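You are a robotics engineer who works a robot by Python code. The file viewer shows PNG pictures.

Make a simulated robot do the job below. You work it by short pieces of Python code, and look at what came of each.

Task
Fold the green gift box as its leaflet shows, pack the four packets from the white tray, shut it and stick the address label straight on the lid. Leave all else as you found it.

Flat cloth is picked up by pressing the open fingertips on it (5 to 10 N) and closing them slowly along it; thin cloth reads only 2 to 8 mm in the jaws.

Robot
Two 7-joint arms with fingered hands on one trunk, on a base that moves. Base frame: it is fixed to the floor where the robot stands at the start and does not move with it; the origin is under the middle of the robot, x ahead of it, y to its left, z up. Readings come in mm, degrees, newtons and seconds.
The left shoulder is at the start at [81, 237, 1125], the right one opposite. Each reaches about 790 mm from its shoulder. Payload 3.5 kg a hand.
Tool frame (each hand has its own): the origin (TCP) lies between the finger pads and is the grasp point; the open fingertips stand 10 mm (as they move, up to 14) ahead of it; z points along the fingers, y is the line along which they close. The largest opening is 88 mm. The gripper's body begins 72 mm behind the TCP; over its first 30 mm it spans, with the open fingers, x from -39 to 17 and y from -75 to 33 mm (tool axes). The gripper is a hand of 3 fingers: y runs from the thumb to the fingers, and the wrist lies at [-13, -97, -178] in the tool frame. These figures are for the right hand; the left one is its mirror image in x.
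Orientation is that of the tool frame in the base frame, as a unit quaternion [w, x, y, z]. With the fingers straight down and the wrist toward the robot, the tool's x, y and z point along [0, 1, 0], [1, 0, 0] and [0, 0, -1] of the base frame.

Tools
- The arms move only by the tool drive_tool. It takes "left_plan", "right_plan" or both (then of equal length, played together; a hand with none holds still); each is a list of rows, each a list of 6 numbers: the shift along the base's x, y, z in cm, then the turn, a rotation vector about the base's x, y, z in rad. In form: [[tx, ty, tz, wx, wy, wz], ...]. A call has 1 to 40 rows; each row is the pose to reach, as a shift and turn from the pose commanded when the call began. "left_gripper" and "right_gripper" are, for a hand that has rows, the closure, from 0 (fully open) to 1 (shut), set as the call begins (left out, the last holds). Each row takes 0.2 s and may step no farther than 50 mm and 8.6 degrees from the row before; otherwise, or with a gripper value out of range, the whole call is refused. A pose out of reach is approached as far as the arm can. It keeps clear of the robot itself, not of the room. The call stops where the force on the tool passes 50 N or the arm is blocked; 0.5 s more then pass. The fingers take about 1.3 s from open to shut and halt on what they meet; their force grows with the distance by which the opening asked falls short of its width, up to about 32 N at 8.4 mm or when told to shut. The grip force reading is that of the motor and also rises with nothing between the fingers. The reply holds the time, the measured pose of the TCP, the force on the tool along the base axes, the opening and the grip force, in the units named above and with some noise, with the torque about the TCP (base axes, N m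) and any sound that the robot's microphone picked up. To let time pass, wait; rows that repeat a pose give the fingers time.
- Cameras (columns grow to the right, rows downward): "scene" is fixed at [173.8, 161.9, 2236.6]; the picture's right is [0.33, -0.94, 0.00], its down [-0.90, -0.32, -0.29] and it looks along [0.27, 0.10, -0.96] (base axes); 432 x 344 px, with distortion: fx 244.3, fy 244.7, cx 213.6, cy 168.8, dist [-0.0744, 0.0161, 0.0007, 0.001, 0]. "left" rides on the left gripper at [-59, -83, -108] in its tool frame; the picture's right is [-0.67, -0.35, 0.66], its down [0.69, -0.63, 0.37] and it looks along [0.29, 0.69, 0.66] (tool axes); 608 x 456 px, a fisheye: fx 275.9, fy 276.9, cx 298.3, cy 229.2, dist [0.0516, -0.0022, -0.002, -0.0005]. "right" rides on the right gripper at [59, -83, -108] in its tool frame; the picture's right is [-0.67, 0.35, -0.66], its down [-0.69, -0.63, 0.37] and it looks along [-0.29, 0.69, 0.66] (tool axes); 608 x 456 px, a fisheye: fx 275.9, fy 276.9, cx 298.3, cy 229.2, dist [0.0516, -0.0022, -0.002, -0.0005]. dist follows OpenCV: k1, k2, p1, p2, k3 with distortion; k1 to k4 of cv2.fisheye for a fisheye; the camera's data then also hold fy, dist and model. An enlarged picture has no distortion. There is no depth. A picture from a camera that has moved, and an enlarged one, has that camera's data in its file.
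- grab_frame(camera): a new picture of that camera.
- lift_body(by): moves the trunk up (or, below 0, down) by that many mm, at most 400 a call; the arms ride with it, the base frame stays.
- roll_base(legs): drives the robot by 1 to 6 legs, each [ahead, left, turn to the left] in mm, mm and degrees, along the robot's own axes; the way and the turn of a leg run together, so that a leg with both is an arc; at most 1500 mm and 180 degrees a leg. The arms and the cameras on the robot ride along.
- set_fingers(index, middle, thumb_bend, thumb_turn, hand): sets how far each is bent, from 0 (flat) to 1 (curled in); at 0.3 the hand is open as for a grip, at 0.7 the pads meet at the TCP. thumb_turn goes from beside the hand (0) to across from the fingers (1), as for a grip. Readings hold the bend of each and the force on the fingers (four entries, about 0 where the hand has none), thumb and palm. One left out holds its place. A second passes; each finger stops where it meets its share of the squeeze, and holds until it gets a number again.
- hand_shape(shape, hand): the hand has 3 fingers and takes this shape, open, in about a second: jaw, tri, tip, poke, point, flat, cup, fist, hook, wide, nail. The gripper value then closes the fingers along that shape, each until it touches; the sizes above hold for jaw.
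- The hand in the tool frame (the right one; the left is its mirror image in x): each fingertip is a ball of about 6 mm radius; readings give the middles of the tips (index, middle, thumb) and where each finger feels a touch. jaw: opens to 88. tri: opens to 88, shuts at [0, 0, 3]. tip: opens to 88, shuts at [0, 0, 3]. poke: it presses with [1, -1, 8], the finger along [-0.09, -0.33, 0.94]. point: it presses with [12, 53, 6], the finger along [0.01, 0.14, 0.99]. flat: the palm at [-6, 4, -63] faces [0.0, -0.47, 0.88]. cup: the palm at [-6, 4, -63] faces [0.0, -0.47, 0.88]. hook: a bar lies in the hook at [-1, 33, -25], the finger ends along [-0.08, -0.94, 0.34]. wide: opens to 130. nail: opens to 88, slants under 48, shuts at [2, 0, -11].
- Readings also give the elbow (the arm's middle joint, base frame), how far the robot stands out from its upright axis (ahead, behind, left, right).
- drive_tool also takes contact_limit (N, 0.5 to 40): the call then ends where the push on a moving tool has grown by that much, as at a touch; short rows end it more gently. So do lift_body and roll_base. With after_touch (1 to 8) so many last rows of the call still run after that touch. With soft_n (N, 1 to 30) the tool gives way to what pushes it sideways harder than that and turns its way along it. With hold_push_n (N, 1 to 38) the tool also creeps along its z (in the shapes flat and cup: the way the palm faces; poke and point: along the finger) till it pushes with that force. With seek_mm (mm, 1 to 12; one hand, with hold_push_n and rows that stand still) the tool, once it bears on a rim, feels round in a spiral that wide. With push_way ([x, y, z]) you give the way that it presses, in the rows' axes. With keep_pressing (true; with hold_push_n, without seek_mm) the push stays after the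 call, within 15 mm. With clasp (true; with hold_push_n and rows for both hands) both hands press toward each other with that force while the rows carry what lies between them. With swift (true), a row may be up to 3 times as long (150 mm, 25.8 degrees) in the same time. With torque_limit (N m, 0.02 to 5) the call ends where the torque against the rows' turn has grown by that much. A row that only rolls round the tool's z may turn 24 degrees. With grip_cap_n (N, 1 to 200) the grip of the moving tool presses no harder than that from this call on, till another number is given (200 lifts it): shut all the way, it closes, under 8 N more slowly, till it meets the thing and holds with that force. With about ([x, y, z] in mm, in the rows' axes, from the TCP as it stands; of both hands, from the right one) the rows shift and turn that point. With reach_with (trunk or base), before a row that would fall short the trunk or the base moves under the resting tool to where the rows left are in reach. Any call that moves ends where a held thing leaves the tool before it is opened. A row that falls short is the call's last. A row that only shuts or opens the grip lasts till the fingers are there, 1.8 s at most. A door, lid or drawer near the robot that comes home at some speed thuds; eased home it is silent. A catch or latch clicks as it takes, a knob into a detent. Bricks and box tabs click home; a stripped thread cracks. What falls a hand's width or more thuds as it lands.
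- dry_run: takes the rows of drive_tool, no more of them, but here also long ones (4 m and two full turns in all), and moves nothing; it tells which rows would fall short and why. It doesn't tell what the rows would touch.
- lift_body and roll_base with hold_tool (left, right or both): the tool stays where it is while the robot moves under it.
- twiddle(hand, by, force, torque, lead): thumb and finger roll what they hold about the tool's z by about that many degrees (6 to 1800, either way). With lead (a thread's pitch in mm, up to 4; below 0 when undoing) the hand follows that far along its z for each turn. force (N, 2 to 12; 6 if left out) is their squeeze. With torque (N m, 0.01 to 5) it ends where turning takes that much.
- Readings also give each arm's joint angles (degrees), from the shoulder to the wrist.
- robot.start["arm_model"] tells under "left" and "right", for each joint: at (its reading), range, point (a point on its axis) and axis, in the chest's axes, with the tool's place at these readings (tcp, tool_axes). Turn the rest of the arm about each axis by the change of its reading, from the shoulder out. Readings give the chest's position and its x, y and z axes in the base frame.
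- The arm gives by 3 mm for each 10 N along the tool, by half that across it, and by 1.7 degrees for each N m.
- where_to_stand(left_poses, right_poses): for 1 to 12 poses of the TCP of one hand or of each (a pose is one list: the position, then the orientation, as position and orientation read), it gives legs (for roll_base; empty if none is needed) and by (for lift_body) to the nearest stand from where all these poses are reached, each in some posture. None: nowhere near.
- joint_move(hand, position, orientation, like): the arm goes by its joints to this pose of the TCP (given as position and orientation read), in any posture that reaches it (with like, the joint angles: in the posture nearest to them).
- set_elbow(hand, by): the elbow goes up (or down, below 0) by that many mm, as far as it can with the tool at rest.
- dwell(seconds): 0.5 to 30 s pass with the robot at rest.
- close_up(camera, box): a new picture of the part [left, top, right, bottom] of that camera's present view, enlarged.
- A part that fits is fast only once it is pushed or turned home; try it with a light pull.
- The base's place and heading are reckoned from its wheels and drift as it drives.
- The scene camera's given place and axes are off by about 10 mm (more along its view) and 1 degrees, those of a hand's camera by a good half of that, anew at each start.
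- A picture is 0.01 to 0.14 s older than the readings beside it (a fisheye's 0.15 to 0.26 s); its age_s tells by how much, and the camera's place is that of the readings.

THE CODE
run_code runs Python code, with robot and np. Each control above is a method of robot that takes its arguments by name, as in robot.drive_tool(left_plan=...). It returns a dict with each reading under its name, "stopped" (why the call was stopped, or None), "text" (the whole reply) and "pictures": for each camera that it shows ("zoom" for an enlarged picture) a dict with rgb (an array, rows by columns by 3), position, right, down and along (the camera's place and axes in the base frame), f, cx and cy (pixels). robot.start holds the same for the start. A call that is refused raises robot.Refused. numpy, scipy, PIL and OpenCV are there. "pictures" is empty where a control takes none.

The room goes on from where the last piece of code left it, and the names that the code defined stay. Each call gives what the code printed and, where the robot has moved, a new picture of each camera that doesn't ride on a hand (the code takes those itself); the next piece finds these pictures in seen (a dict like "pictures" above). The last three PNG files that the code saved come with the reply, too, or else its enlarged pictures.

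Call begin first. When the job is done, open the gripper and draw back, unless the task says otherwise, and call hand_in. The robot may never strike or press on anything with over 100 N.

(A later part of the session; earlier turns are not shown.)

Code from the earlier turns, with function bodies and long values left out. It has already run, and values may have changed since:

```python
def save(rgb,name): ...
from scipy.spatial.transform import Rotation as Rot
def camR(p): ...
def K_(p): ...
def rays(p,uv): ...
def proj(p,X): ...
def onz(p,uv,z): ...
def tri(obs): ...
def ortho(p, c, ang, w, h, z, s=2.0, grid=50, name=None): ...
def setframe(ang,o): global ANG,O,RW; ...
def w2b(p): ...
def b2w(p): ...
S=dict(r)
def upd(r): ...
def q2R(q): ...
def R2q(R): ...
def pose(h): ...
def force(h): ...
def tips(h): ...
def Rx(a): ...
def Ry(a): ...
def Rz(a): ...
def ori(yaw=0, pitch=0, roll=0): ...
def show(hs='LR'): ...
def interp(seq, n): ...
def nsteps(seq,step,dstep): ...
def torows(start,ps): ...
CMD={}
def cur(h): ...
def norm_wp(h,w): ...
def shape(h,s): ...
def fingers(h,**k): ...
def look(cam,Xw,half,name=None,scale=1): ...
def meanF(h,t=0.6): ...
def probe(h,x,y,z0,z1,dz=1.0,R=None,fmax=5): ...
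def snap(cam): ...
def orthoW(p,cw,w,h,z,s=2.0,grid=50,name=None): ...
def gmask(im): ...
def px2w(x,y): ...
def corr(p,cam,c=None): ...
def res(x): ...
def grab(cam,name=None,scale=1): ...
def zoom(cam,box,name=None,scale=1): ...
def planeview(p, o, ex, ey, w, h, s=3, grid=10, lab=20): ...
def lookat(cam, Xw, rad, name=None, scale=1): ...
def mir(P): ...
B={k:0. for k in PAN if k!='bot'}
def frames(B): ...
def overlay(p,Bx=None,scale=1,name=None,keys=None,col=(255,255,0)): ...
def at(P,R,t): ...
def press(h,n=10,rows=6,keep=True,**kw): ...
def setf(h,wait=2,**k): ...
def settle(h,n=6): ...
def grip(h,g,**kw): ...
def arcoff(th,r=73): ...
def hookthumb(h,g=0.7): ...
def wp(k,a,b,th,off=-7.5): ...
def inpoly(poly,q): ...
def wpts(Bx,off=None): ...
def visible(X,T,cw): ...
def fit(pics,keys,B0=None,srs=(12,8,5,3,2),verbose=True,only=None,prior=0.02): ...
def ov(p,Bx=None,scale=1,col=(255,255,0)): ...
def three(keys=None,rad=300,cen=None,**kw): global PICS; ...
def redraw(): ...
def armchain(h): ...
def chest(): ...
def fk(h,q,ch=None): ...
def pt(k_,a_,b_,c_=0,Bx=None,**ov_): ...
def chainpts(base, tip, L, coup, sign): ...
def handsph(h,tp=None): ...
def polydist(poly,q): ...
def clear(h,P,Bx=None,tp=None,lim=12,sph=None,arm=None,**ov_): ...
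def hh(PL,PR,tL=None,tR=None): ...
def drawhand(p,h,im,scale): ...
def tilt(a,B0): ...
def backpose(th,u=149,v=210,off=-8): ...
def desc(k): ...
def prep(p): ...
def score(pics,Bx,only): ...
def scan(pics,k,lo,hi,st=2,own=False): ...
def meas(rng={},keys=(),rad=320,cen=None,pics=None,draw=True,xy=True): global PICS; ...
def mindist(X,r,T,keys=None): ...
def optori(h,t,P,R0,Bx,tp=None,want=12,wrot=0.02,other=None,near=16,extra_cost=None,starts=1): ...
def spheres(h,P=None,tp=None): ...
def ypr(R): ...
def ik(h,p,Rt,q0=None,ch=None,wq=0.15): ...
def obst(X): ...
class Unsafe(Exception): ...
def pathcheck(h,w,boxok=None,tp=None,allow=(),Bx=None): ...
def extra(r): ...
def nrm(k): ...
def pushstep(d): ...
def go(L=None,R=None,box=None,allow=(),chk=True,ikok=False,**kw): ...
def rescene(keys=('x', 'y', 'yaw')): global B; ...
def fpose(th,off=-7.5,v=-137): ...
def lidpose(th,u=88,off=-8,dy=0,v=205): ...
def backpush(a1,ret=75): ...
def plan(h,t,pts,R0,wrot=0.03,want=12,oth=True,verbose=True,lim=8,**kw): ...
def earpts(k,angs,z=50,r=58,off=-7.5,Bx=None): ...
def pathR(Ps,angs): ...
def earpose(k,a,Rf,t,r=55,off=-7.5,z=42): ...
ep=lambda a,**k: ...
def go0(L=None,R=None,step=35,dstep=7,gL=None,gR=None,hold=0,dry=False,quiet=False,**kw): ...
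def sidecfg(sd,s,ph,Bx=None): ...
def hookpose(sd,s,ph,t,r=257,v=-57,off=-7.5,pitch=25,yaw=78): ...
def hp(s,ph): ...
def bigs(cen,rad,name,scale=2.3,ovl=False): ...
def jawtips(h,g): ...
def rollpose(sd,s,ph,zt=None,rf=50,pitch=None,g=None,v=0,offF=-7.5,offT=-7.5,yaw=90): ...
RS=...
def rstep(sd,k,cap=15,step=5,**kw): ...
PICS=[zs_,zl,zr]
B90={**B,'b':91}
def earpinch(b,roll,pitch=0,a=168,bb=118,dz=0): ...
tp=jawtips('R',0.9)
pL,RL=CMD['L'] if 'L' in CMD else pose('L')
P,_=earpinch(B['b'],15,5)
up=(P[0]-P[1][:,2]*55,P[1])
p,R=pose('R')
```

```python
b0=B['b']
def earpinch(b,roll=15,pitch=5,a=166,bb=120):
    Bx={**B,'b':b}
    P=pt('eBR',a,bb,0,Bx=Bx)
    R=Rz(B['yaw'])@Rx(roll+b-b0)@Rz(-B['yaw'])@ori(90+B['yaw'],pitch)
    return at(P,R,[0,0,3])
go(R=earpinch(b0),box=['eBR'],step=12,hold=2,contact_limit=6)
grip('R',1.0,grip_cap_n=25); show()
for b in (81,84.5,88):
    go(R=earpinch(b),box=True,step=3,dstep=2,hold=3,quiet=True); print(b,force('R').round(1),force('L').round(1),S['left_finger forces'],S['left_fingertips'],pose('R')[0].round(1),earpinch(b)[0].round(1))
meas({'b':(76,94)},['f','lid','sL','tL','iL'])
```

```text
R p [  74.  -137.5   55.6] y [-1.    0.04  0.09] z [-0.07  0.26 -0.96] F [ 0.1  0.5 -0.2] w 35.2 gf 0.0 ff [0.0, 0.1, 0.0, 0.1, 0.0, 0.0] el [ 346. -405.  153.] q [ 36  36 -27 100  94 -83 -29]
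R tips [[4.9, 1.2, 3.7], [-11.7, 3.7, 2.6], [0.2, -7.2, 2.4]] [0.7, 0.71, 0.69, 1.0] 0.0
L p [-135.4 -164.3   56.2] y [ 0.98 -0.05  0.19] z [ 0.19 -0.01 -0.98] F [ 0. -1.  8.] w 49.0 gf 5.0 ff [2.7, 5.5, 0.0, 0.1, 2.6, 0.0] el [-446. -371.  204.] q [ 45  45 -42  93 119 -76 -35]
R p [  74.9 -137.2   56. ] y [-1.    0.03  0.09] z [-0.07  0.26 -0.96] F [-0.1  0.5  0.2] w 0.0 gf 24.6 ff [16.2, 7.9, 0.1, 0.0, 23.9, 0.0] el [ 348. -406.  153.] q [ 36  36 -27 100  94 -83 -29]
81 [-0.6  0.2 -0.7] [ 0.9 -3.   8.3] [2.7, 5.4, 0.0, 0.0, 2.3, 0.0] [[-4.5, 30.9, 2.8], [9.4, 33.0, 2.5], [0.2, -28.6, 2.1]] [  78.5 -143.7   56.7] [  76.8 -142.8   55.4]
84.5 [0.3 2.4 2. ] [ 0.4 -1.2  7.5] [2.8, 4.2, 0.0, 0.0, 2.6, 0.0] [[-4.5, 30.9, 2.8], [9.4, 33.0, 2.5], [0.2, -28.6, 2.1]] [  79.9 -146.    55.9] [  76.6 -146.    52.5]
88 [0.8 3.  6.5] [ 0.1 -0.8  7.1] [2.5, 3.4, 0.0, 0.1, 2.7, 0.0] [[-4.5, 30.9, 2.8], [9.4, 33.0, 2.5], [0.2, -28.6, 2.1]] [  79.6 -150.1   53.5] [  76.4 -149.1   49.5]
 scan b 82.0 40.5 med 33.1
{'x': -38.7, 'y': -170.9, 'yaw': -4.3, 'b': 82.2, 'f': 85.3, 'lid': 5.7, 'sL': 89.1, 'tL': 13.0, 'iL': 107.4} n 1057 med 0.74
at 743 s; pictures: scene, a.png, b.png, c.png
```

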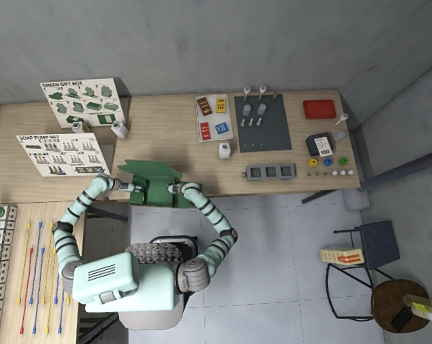

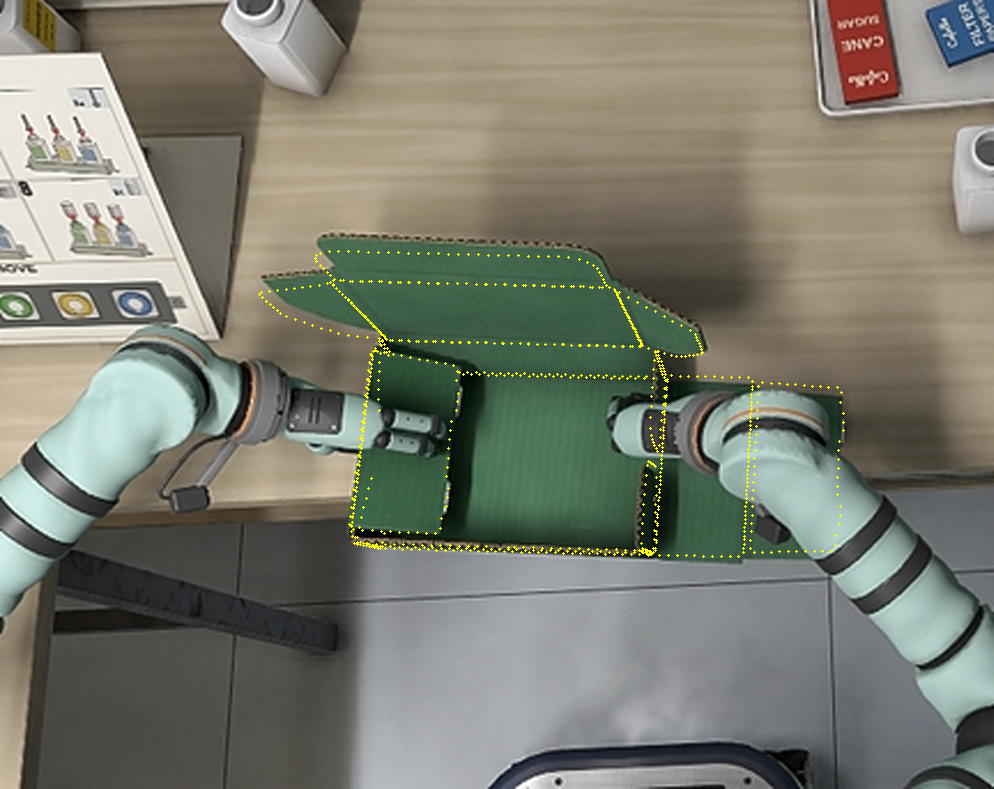

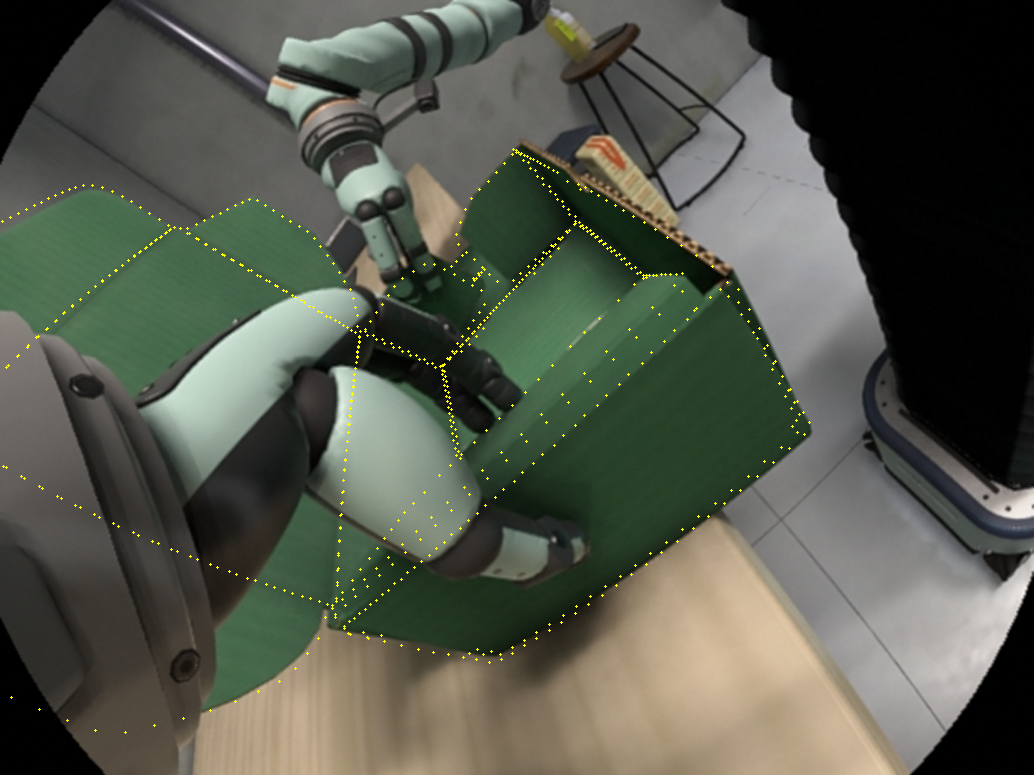

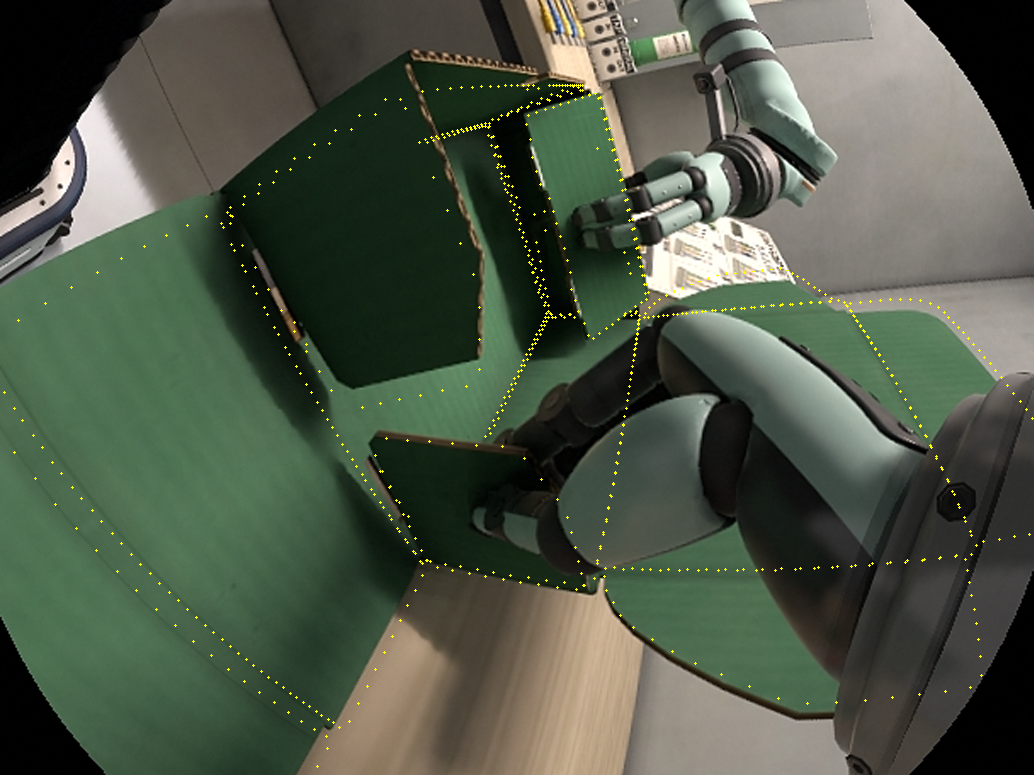

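```python
B.update(b=78,lid=9,tL=30,iL=90,yaw=-6.3,y=-173)
meas({'yaw':(-9,-3,0.5),'y':(-178,-168,1),'b':(74,92)},['f','lid','sL','eFR','eBR'])
meas({'b':(74,92)},['f','lid','sL','eFR','eBR','tL','iL'],pics=PICS)
```

```text
scan yaw -6.0 281.3 med 228.3
 scan y -173.0 281.3 med 232.4
 scan b 78.0 83.2 med 32.0
{'x': -38.5, 'y': -173.2, 'yaw': -5.6, 'b': 77.9, 'f': 84.4, 'lid': 8.5, 'sL': 88.7, 'eFR': 92.4, 'eBR': 87.1} n 1302 med 0.69
 scan b 78.0 70.6 med 32.9
{'x': -38.4, 'y': -173.2, 'yaw': -5.6, 'b': 77.9, 'f': 84.5, 'lid': 8.6, 'sL': 88.4, 'eFR': 92.7, 'eBR': 87.1, 'tL': 23.8, 'iL': 96.9} n 1319 med 0.66
at 743 s; pictures: a.png, b.png, c.png
```

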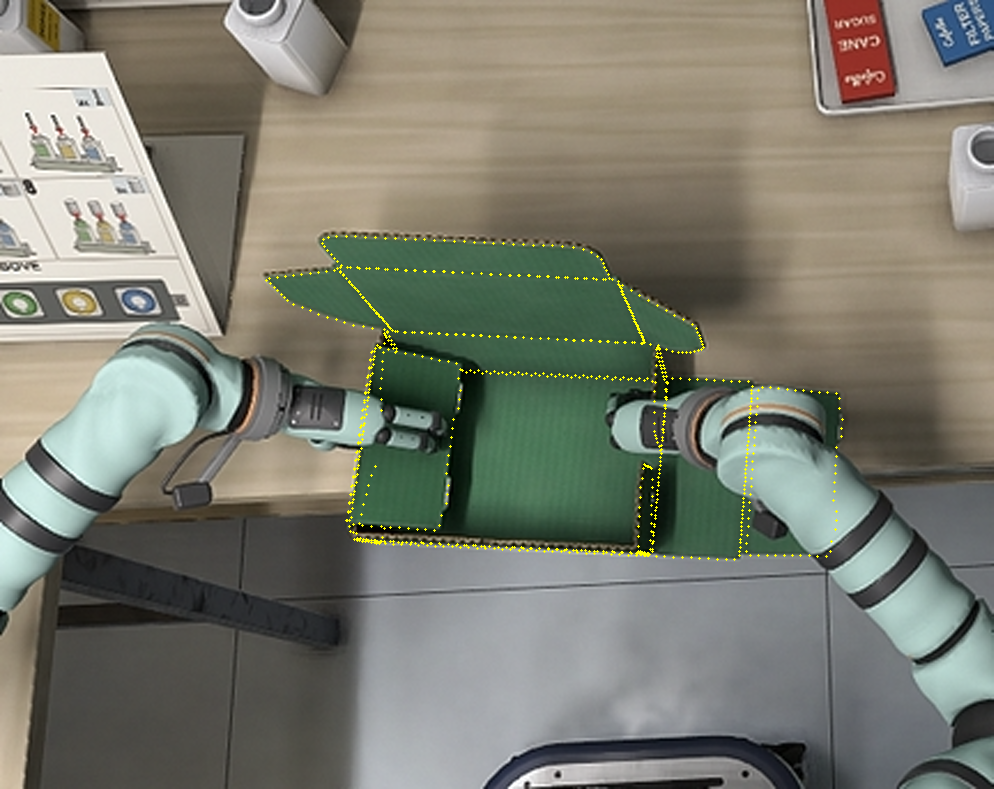

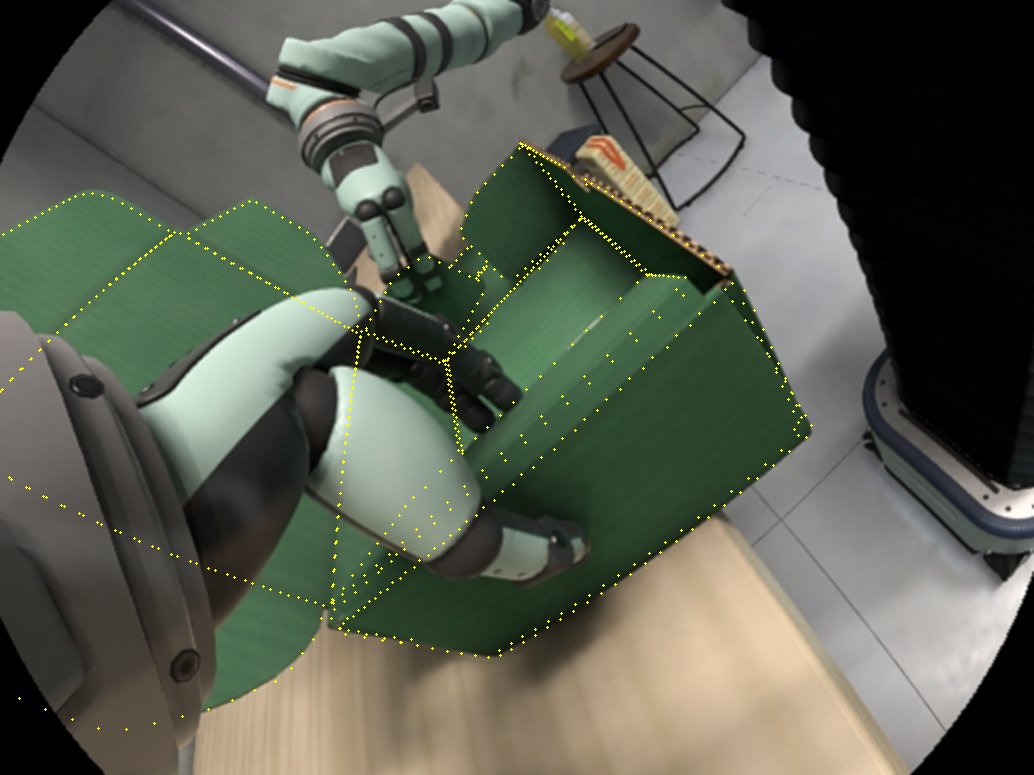

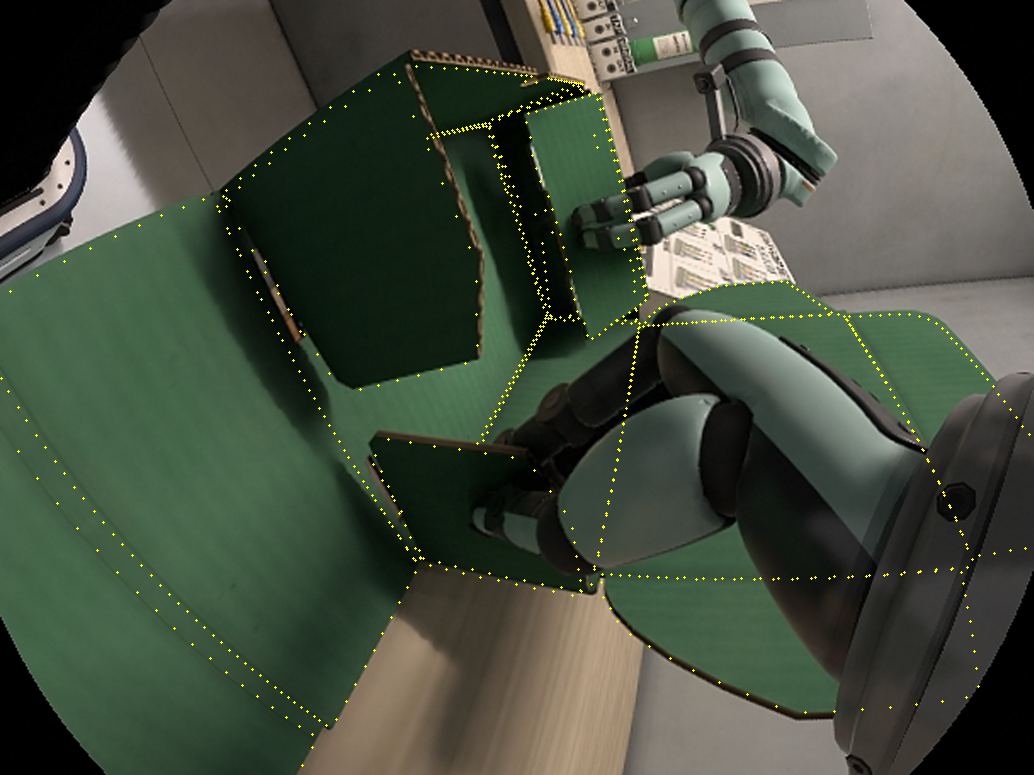

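```python
pL,RL=pose('L')
for dz in (3,7,11):
    go(L=(pL+[0,0,dz],RL),hold=3,box=True,step=2,quiet=True); print(dz,force('L').round(1),S['left_finger forces'],force('R').round(1),pose('R')[0].round(1))
meas({'b':(74,92)},['f','lid','sL','eFR','eBR','tL','iL'])
```

```text
3 [ 0.1 -1.5  8.9] [2.8, 5.6, 0.0, 0.1, 2.8, 0.0] [-0.1  4.1  6.3] [  79.6 -150.2   53.4]
7 [ 0.1 -1.6  4. ] [2.2, 2.9, 0.0, 0.1, 2.6, 0.0] [0.9 2.8 5.7] [  79.5 -150.3   53.3]
11 [-0.4 -0.4  0.5] [0.0, 1.0, 0.0, 0.1, 1.0, 0.1] [ 0.5  0.1 -0.2] [  79.6 -149.7   52.7]
 scan b 84.0 56.1 med 36.4
{'x': -37.3, 'y': -170.4, 'yaw': -4.1, 'b': 83.4, 'f': 83.9, 'lid': 9.4, 'sL': 90.3, 'eFR': 90.0, 'eBR': 89.6, 'tL': 23.9, 'iL': 102.6} n 1228 med 0.79
at 747 s; pictures: scene, a.png, b.png, c.png
```

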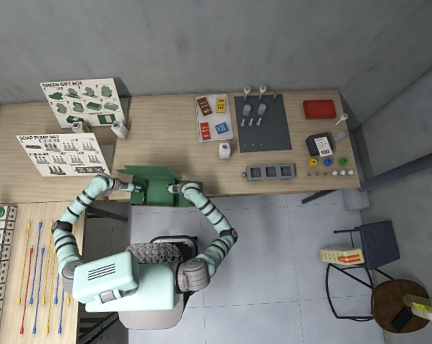

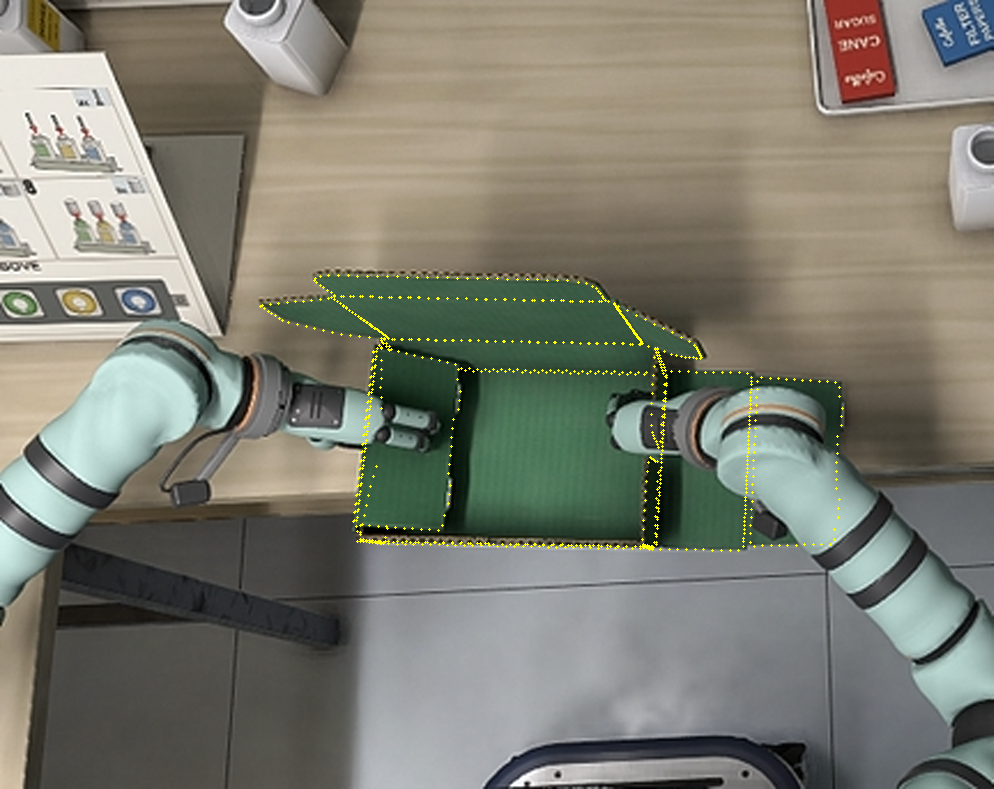

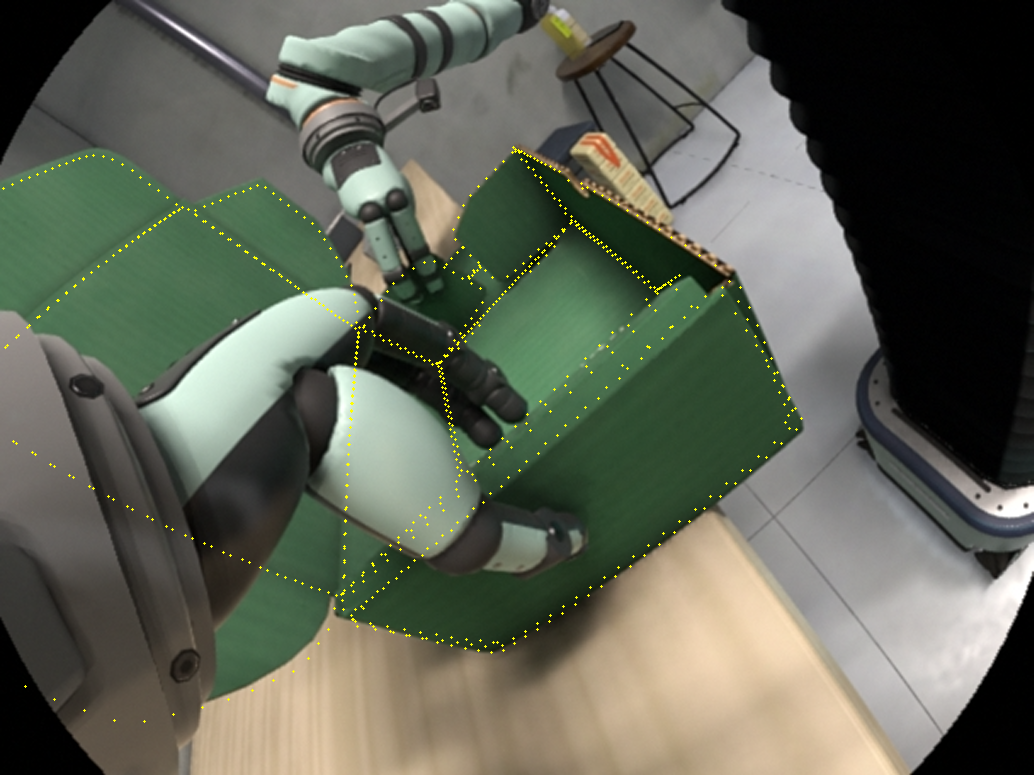

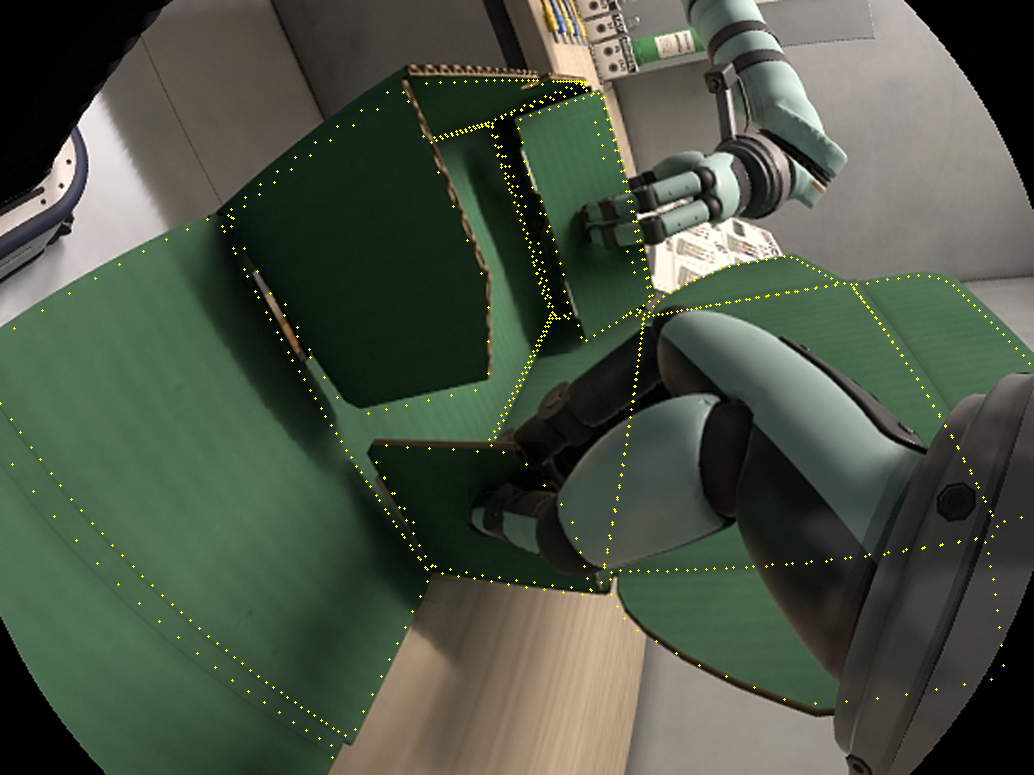

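```python
def rotabout(P,c,ax,deg):
    Q=Rot.from_rotvec(np.radians(deg)*np.array(ax)/np.linalg.norm(ax)).as_matrix(); return (c+Q@(P[0]-c),Q@P[1])
P0=pose('R'); hb=pt('bot',0,76.5); ax=Rz(B['yaw'])@[1,0,0]
for d in (3,6,8.5):
    P=rotabout(P0,hb,ax,d); P=(P[0]+[0,d*0.25,-d*0.15],P[1])
    go(R=P,box=True,step=3,dstep=2,hold=3,quiet=True); print(d,force('R').round(1),force('L').round(1),S['left_finger forces'],pose('R')[0].round(1),P[0].round(1))
B['b']=88
meas({'b':(80,95)},['f','lid','sL','eFR','eBR','tL','iL'])
```

```text
3 [-0.5  0.4 -0.4] [-0.  -0.3  0.9] [0.0, 1.2, 0.1, 0.0, 0.7, 0.0] [  83.1 -152.8   51.8] [  79.5 -151.6   49.7]
6 [ 0.2  1.6 -0.1] [-0.1 -0.1  0.5] [0.1, 0.8, 0.0, 0.0, 0.7, 0.0] [  77.3 -151.3   46.2] [  79.3 -153.3   46.5]
8.5 [0.6 0.6 4.1] [-0.4 -0.2  0.3] [0.1, 1.1, 0.1, 0.0, 1.0, 0.1] [  78.  -152.8   45.2] [  79.2 -154.6   43.8]
 scan b 88.0 61.5 med 26.4
{'x': -36.7, 'y': -170.7, 'yaw': -3.4, 'b': 90.0, 'f': 85.6, 'lid': 5.2, 'sL': 88.3, 'eFR': 92.2, 'eBR': 89.6, 'tL': 24.1, 'iL': 102.0} n 1114 med 0.7
at 751 s; pictures: scene, a.png, b.png, c.png
```

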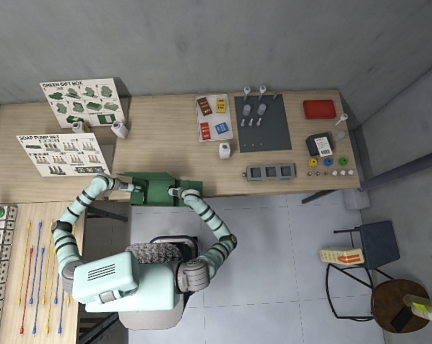

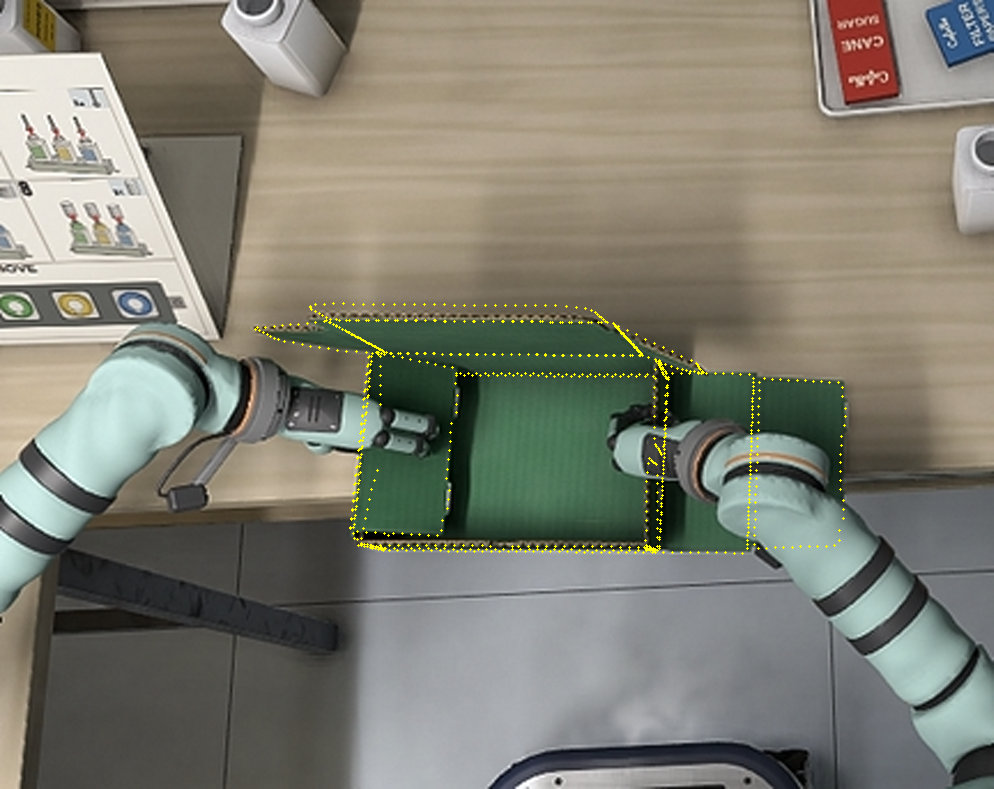

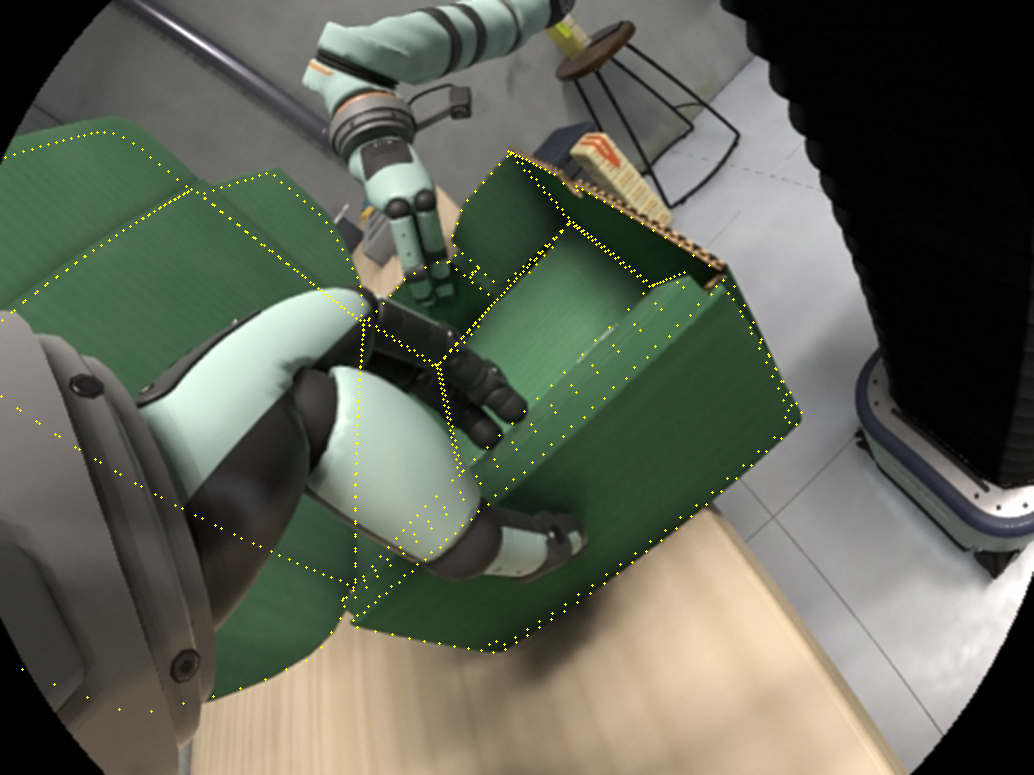

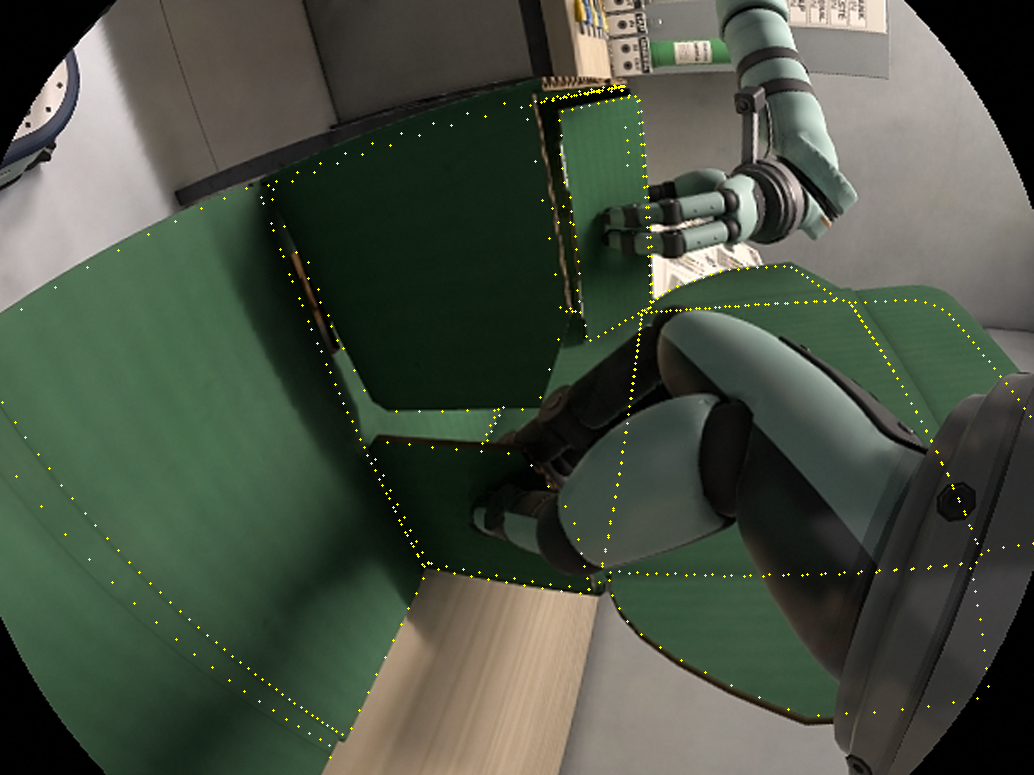

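```python
B['lid']=9; Bn=dict(B)
for k in RS[6:8]:
    r=rstep('L',k); print('   R',force('R').round(1))
    if np.linalg.norm(force('L'))>9: break
meas({},['b','f','lid','sL','tL','iL'])
```

```text
130 g 0.5 F [-2.2 -0.4  3.1] ff [0.1, 1.2, 0.0, 0.1, 3.3, 0.0] w 40.1 [[-4.6, 25.3, 2.2], [8.6, 24.8, 3.3], [0.2, -27.6, 2.3]]
   R [0.7 0.9 3.8]
145 g 0.6 F [ 1.6 -0.8  1.8] ff [0.9, 0.9, 0.0, 0.0, 0.4, 0.1] w 26.1 [[-5.0, 19.2, 4.0], [9.3, 20.2, 3.0], [0.0, -18.8, 2.8]]
   R [ 1.9 -0.7  5. ]
{'x': -31.6, 'y': -172.4, 'yaw': -2.7, 'b': 90.7, 'f': 85.9, 'lid': 7.0, 'sL': 91.4, 'tL': 22.0, 'iL': 122.0} n 1137 med 0.74
at 754 s; pictures: scene, a.png, b.png, c.png
```

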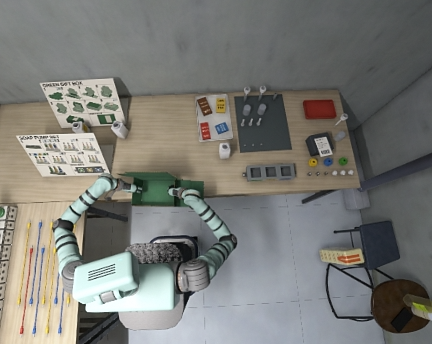

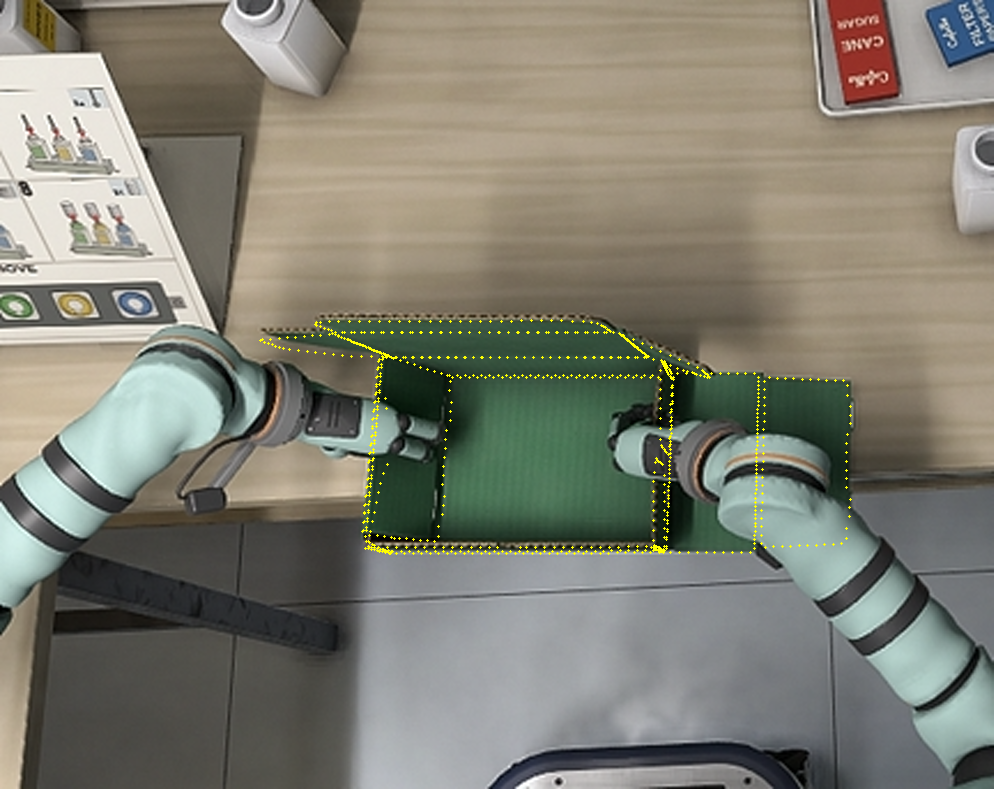

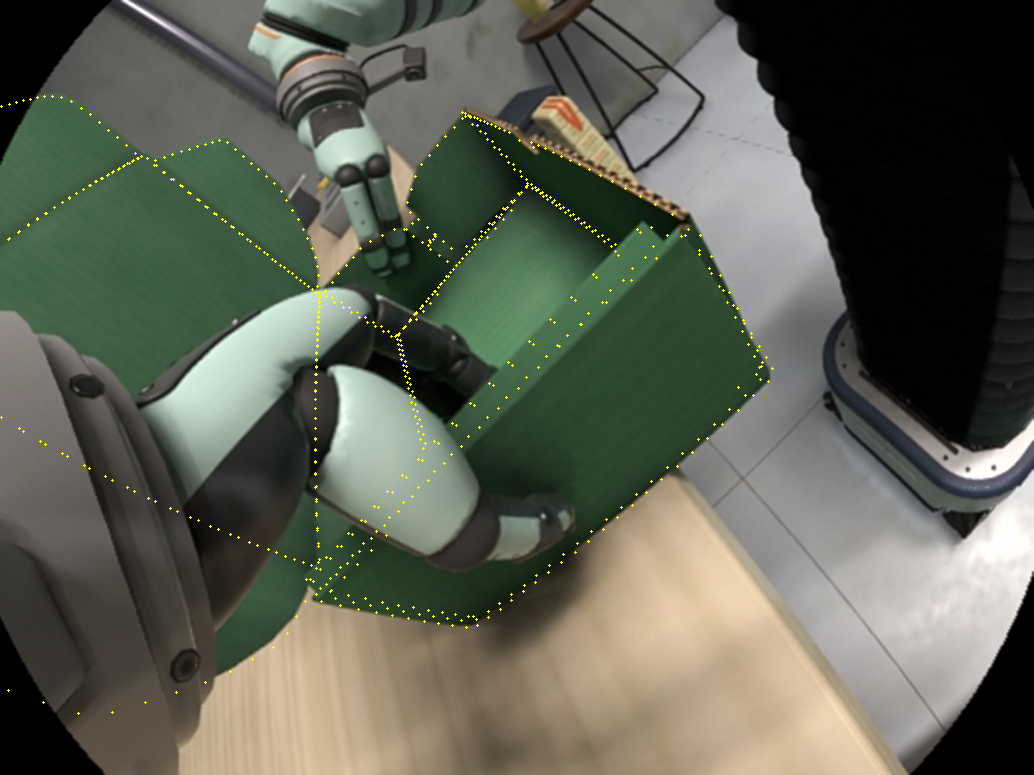

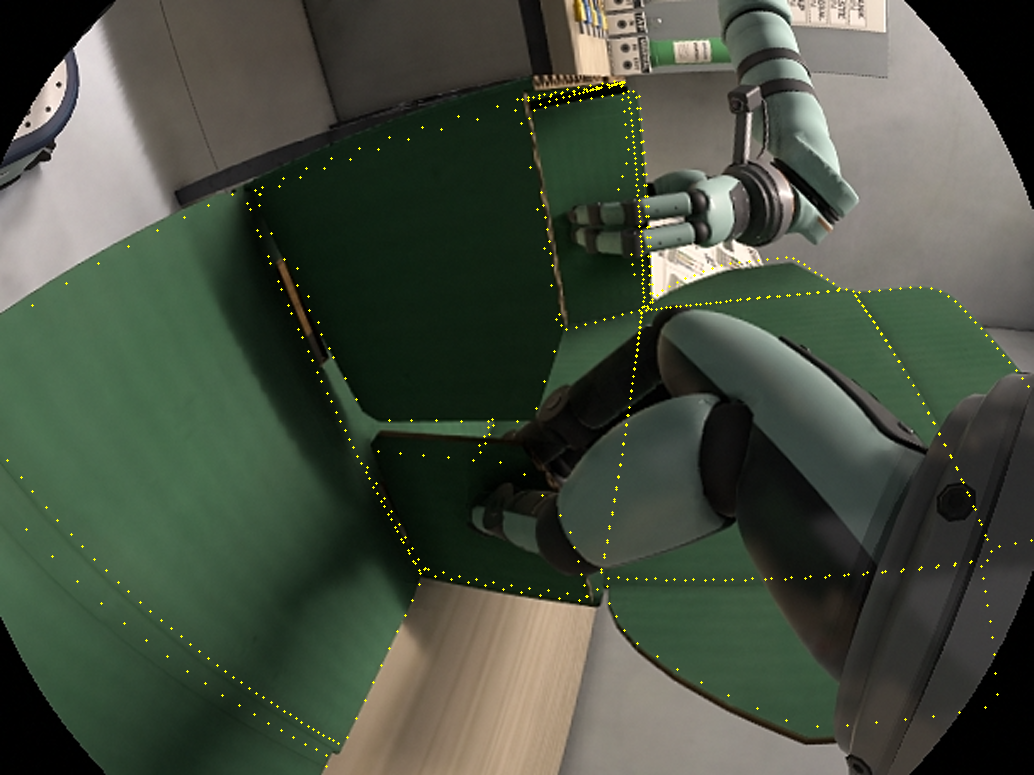

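```python
Bn=dict(B); Bn['x']-=1.5
for k in RS[8:11]:
    r=rstep('L',k); print('   R',force('R').round(1), pose('L')[0].round(1))
    if np.linalg.norm(force('L'))>9: break
meas({},['b','f','lid','sL','tL','iL'])
```

```text
160 g 0.73 F [ 0.4 -0.4  2.8] ff [0.6, 0.9, 0.0, 0.0, 0.9, 0.1] w 23.6 [[-5.2, 18.2, 2.6], [8.4, 15.6, 1.9], [0.2, -17.5, 2.2]]
   R [1.  0.1 4.7] [-138.  -169.    36.1]
170 g 0.82 F [-2.5 -0.6 -0.2] ff [4.6, 2.8, 0.1, 0.0, 9.8, 0.1] w 14.9 [[-4.9, 11.2, 2.5], [9.5, 11.6, 1.5], [-0.2, -10.1, 1.3]]
   R [1.5 1.  4.7] [-144.6 -169.3   33.3]
180 g 0.92 F [-0.6 -0.8  1.6] ff [5.9, 4.4, 0.0, 0.0, 10.6, 0.0] w 13.6 [[-3.9, 10.3, 1.9], [9.1, 10.5, 2.1], [0.6, -7.9, 0.7]]
   R [1.2 1.4 4.1] [-146.1 -168.1   31.1]
{'x': -31.2, 'y': -173.4, 'yaw': -2.1, 'b': 89.1, 'f': 84.0, 'lid': 9.0, 'sL': 93.5, 'tL': 37.4, 'iL': 139.3} n 1174 med 0.75
at 758 s; pictures: scene, a.png, b.png, c.png
```

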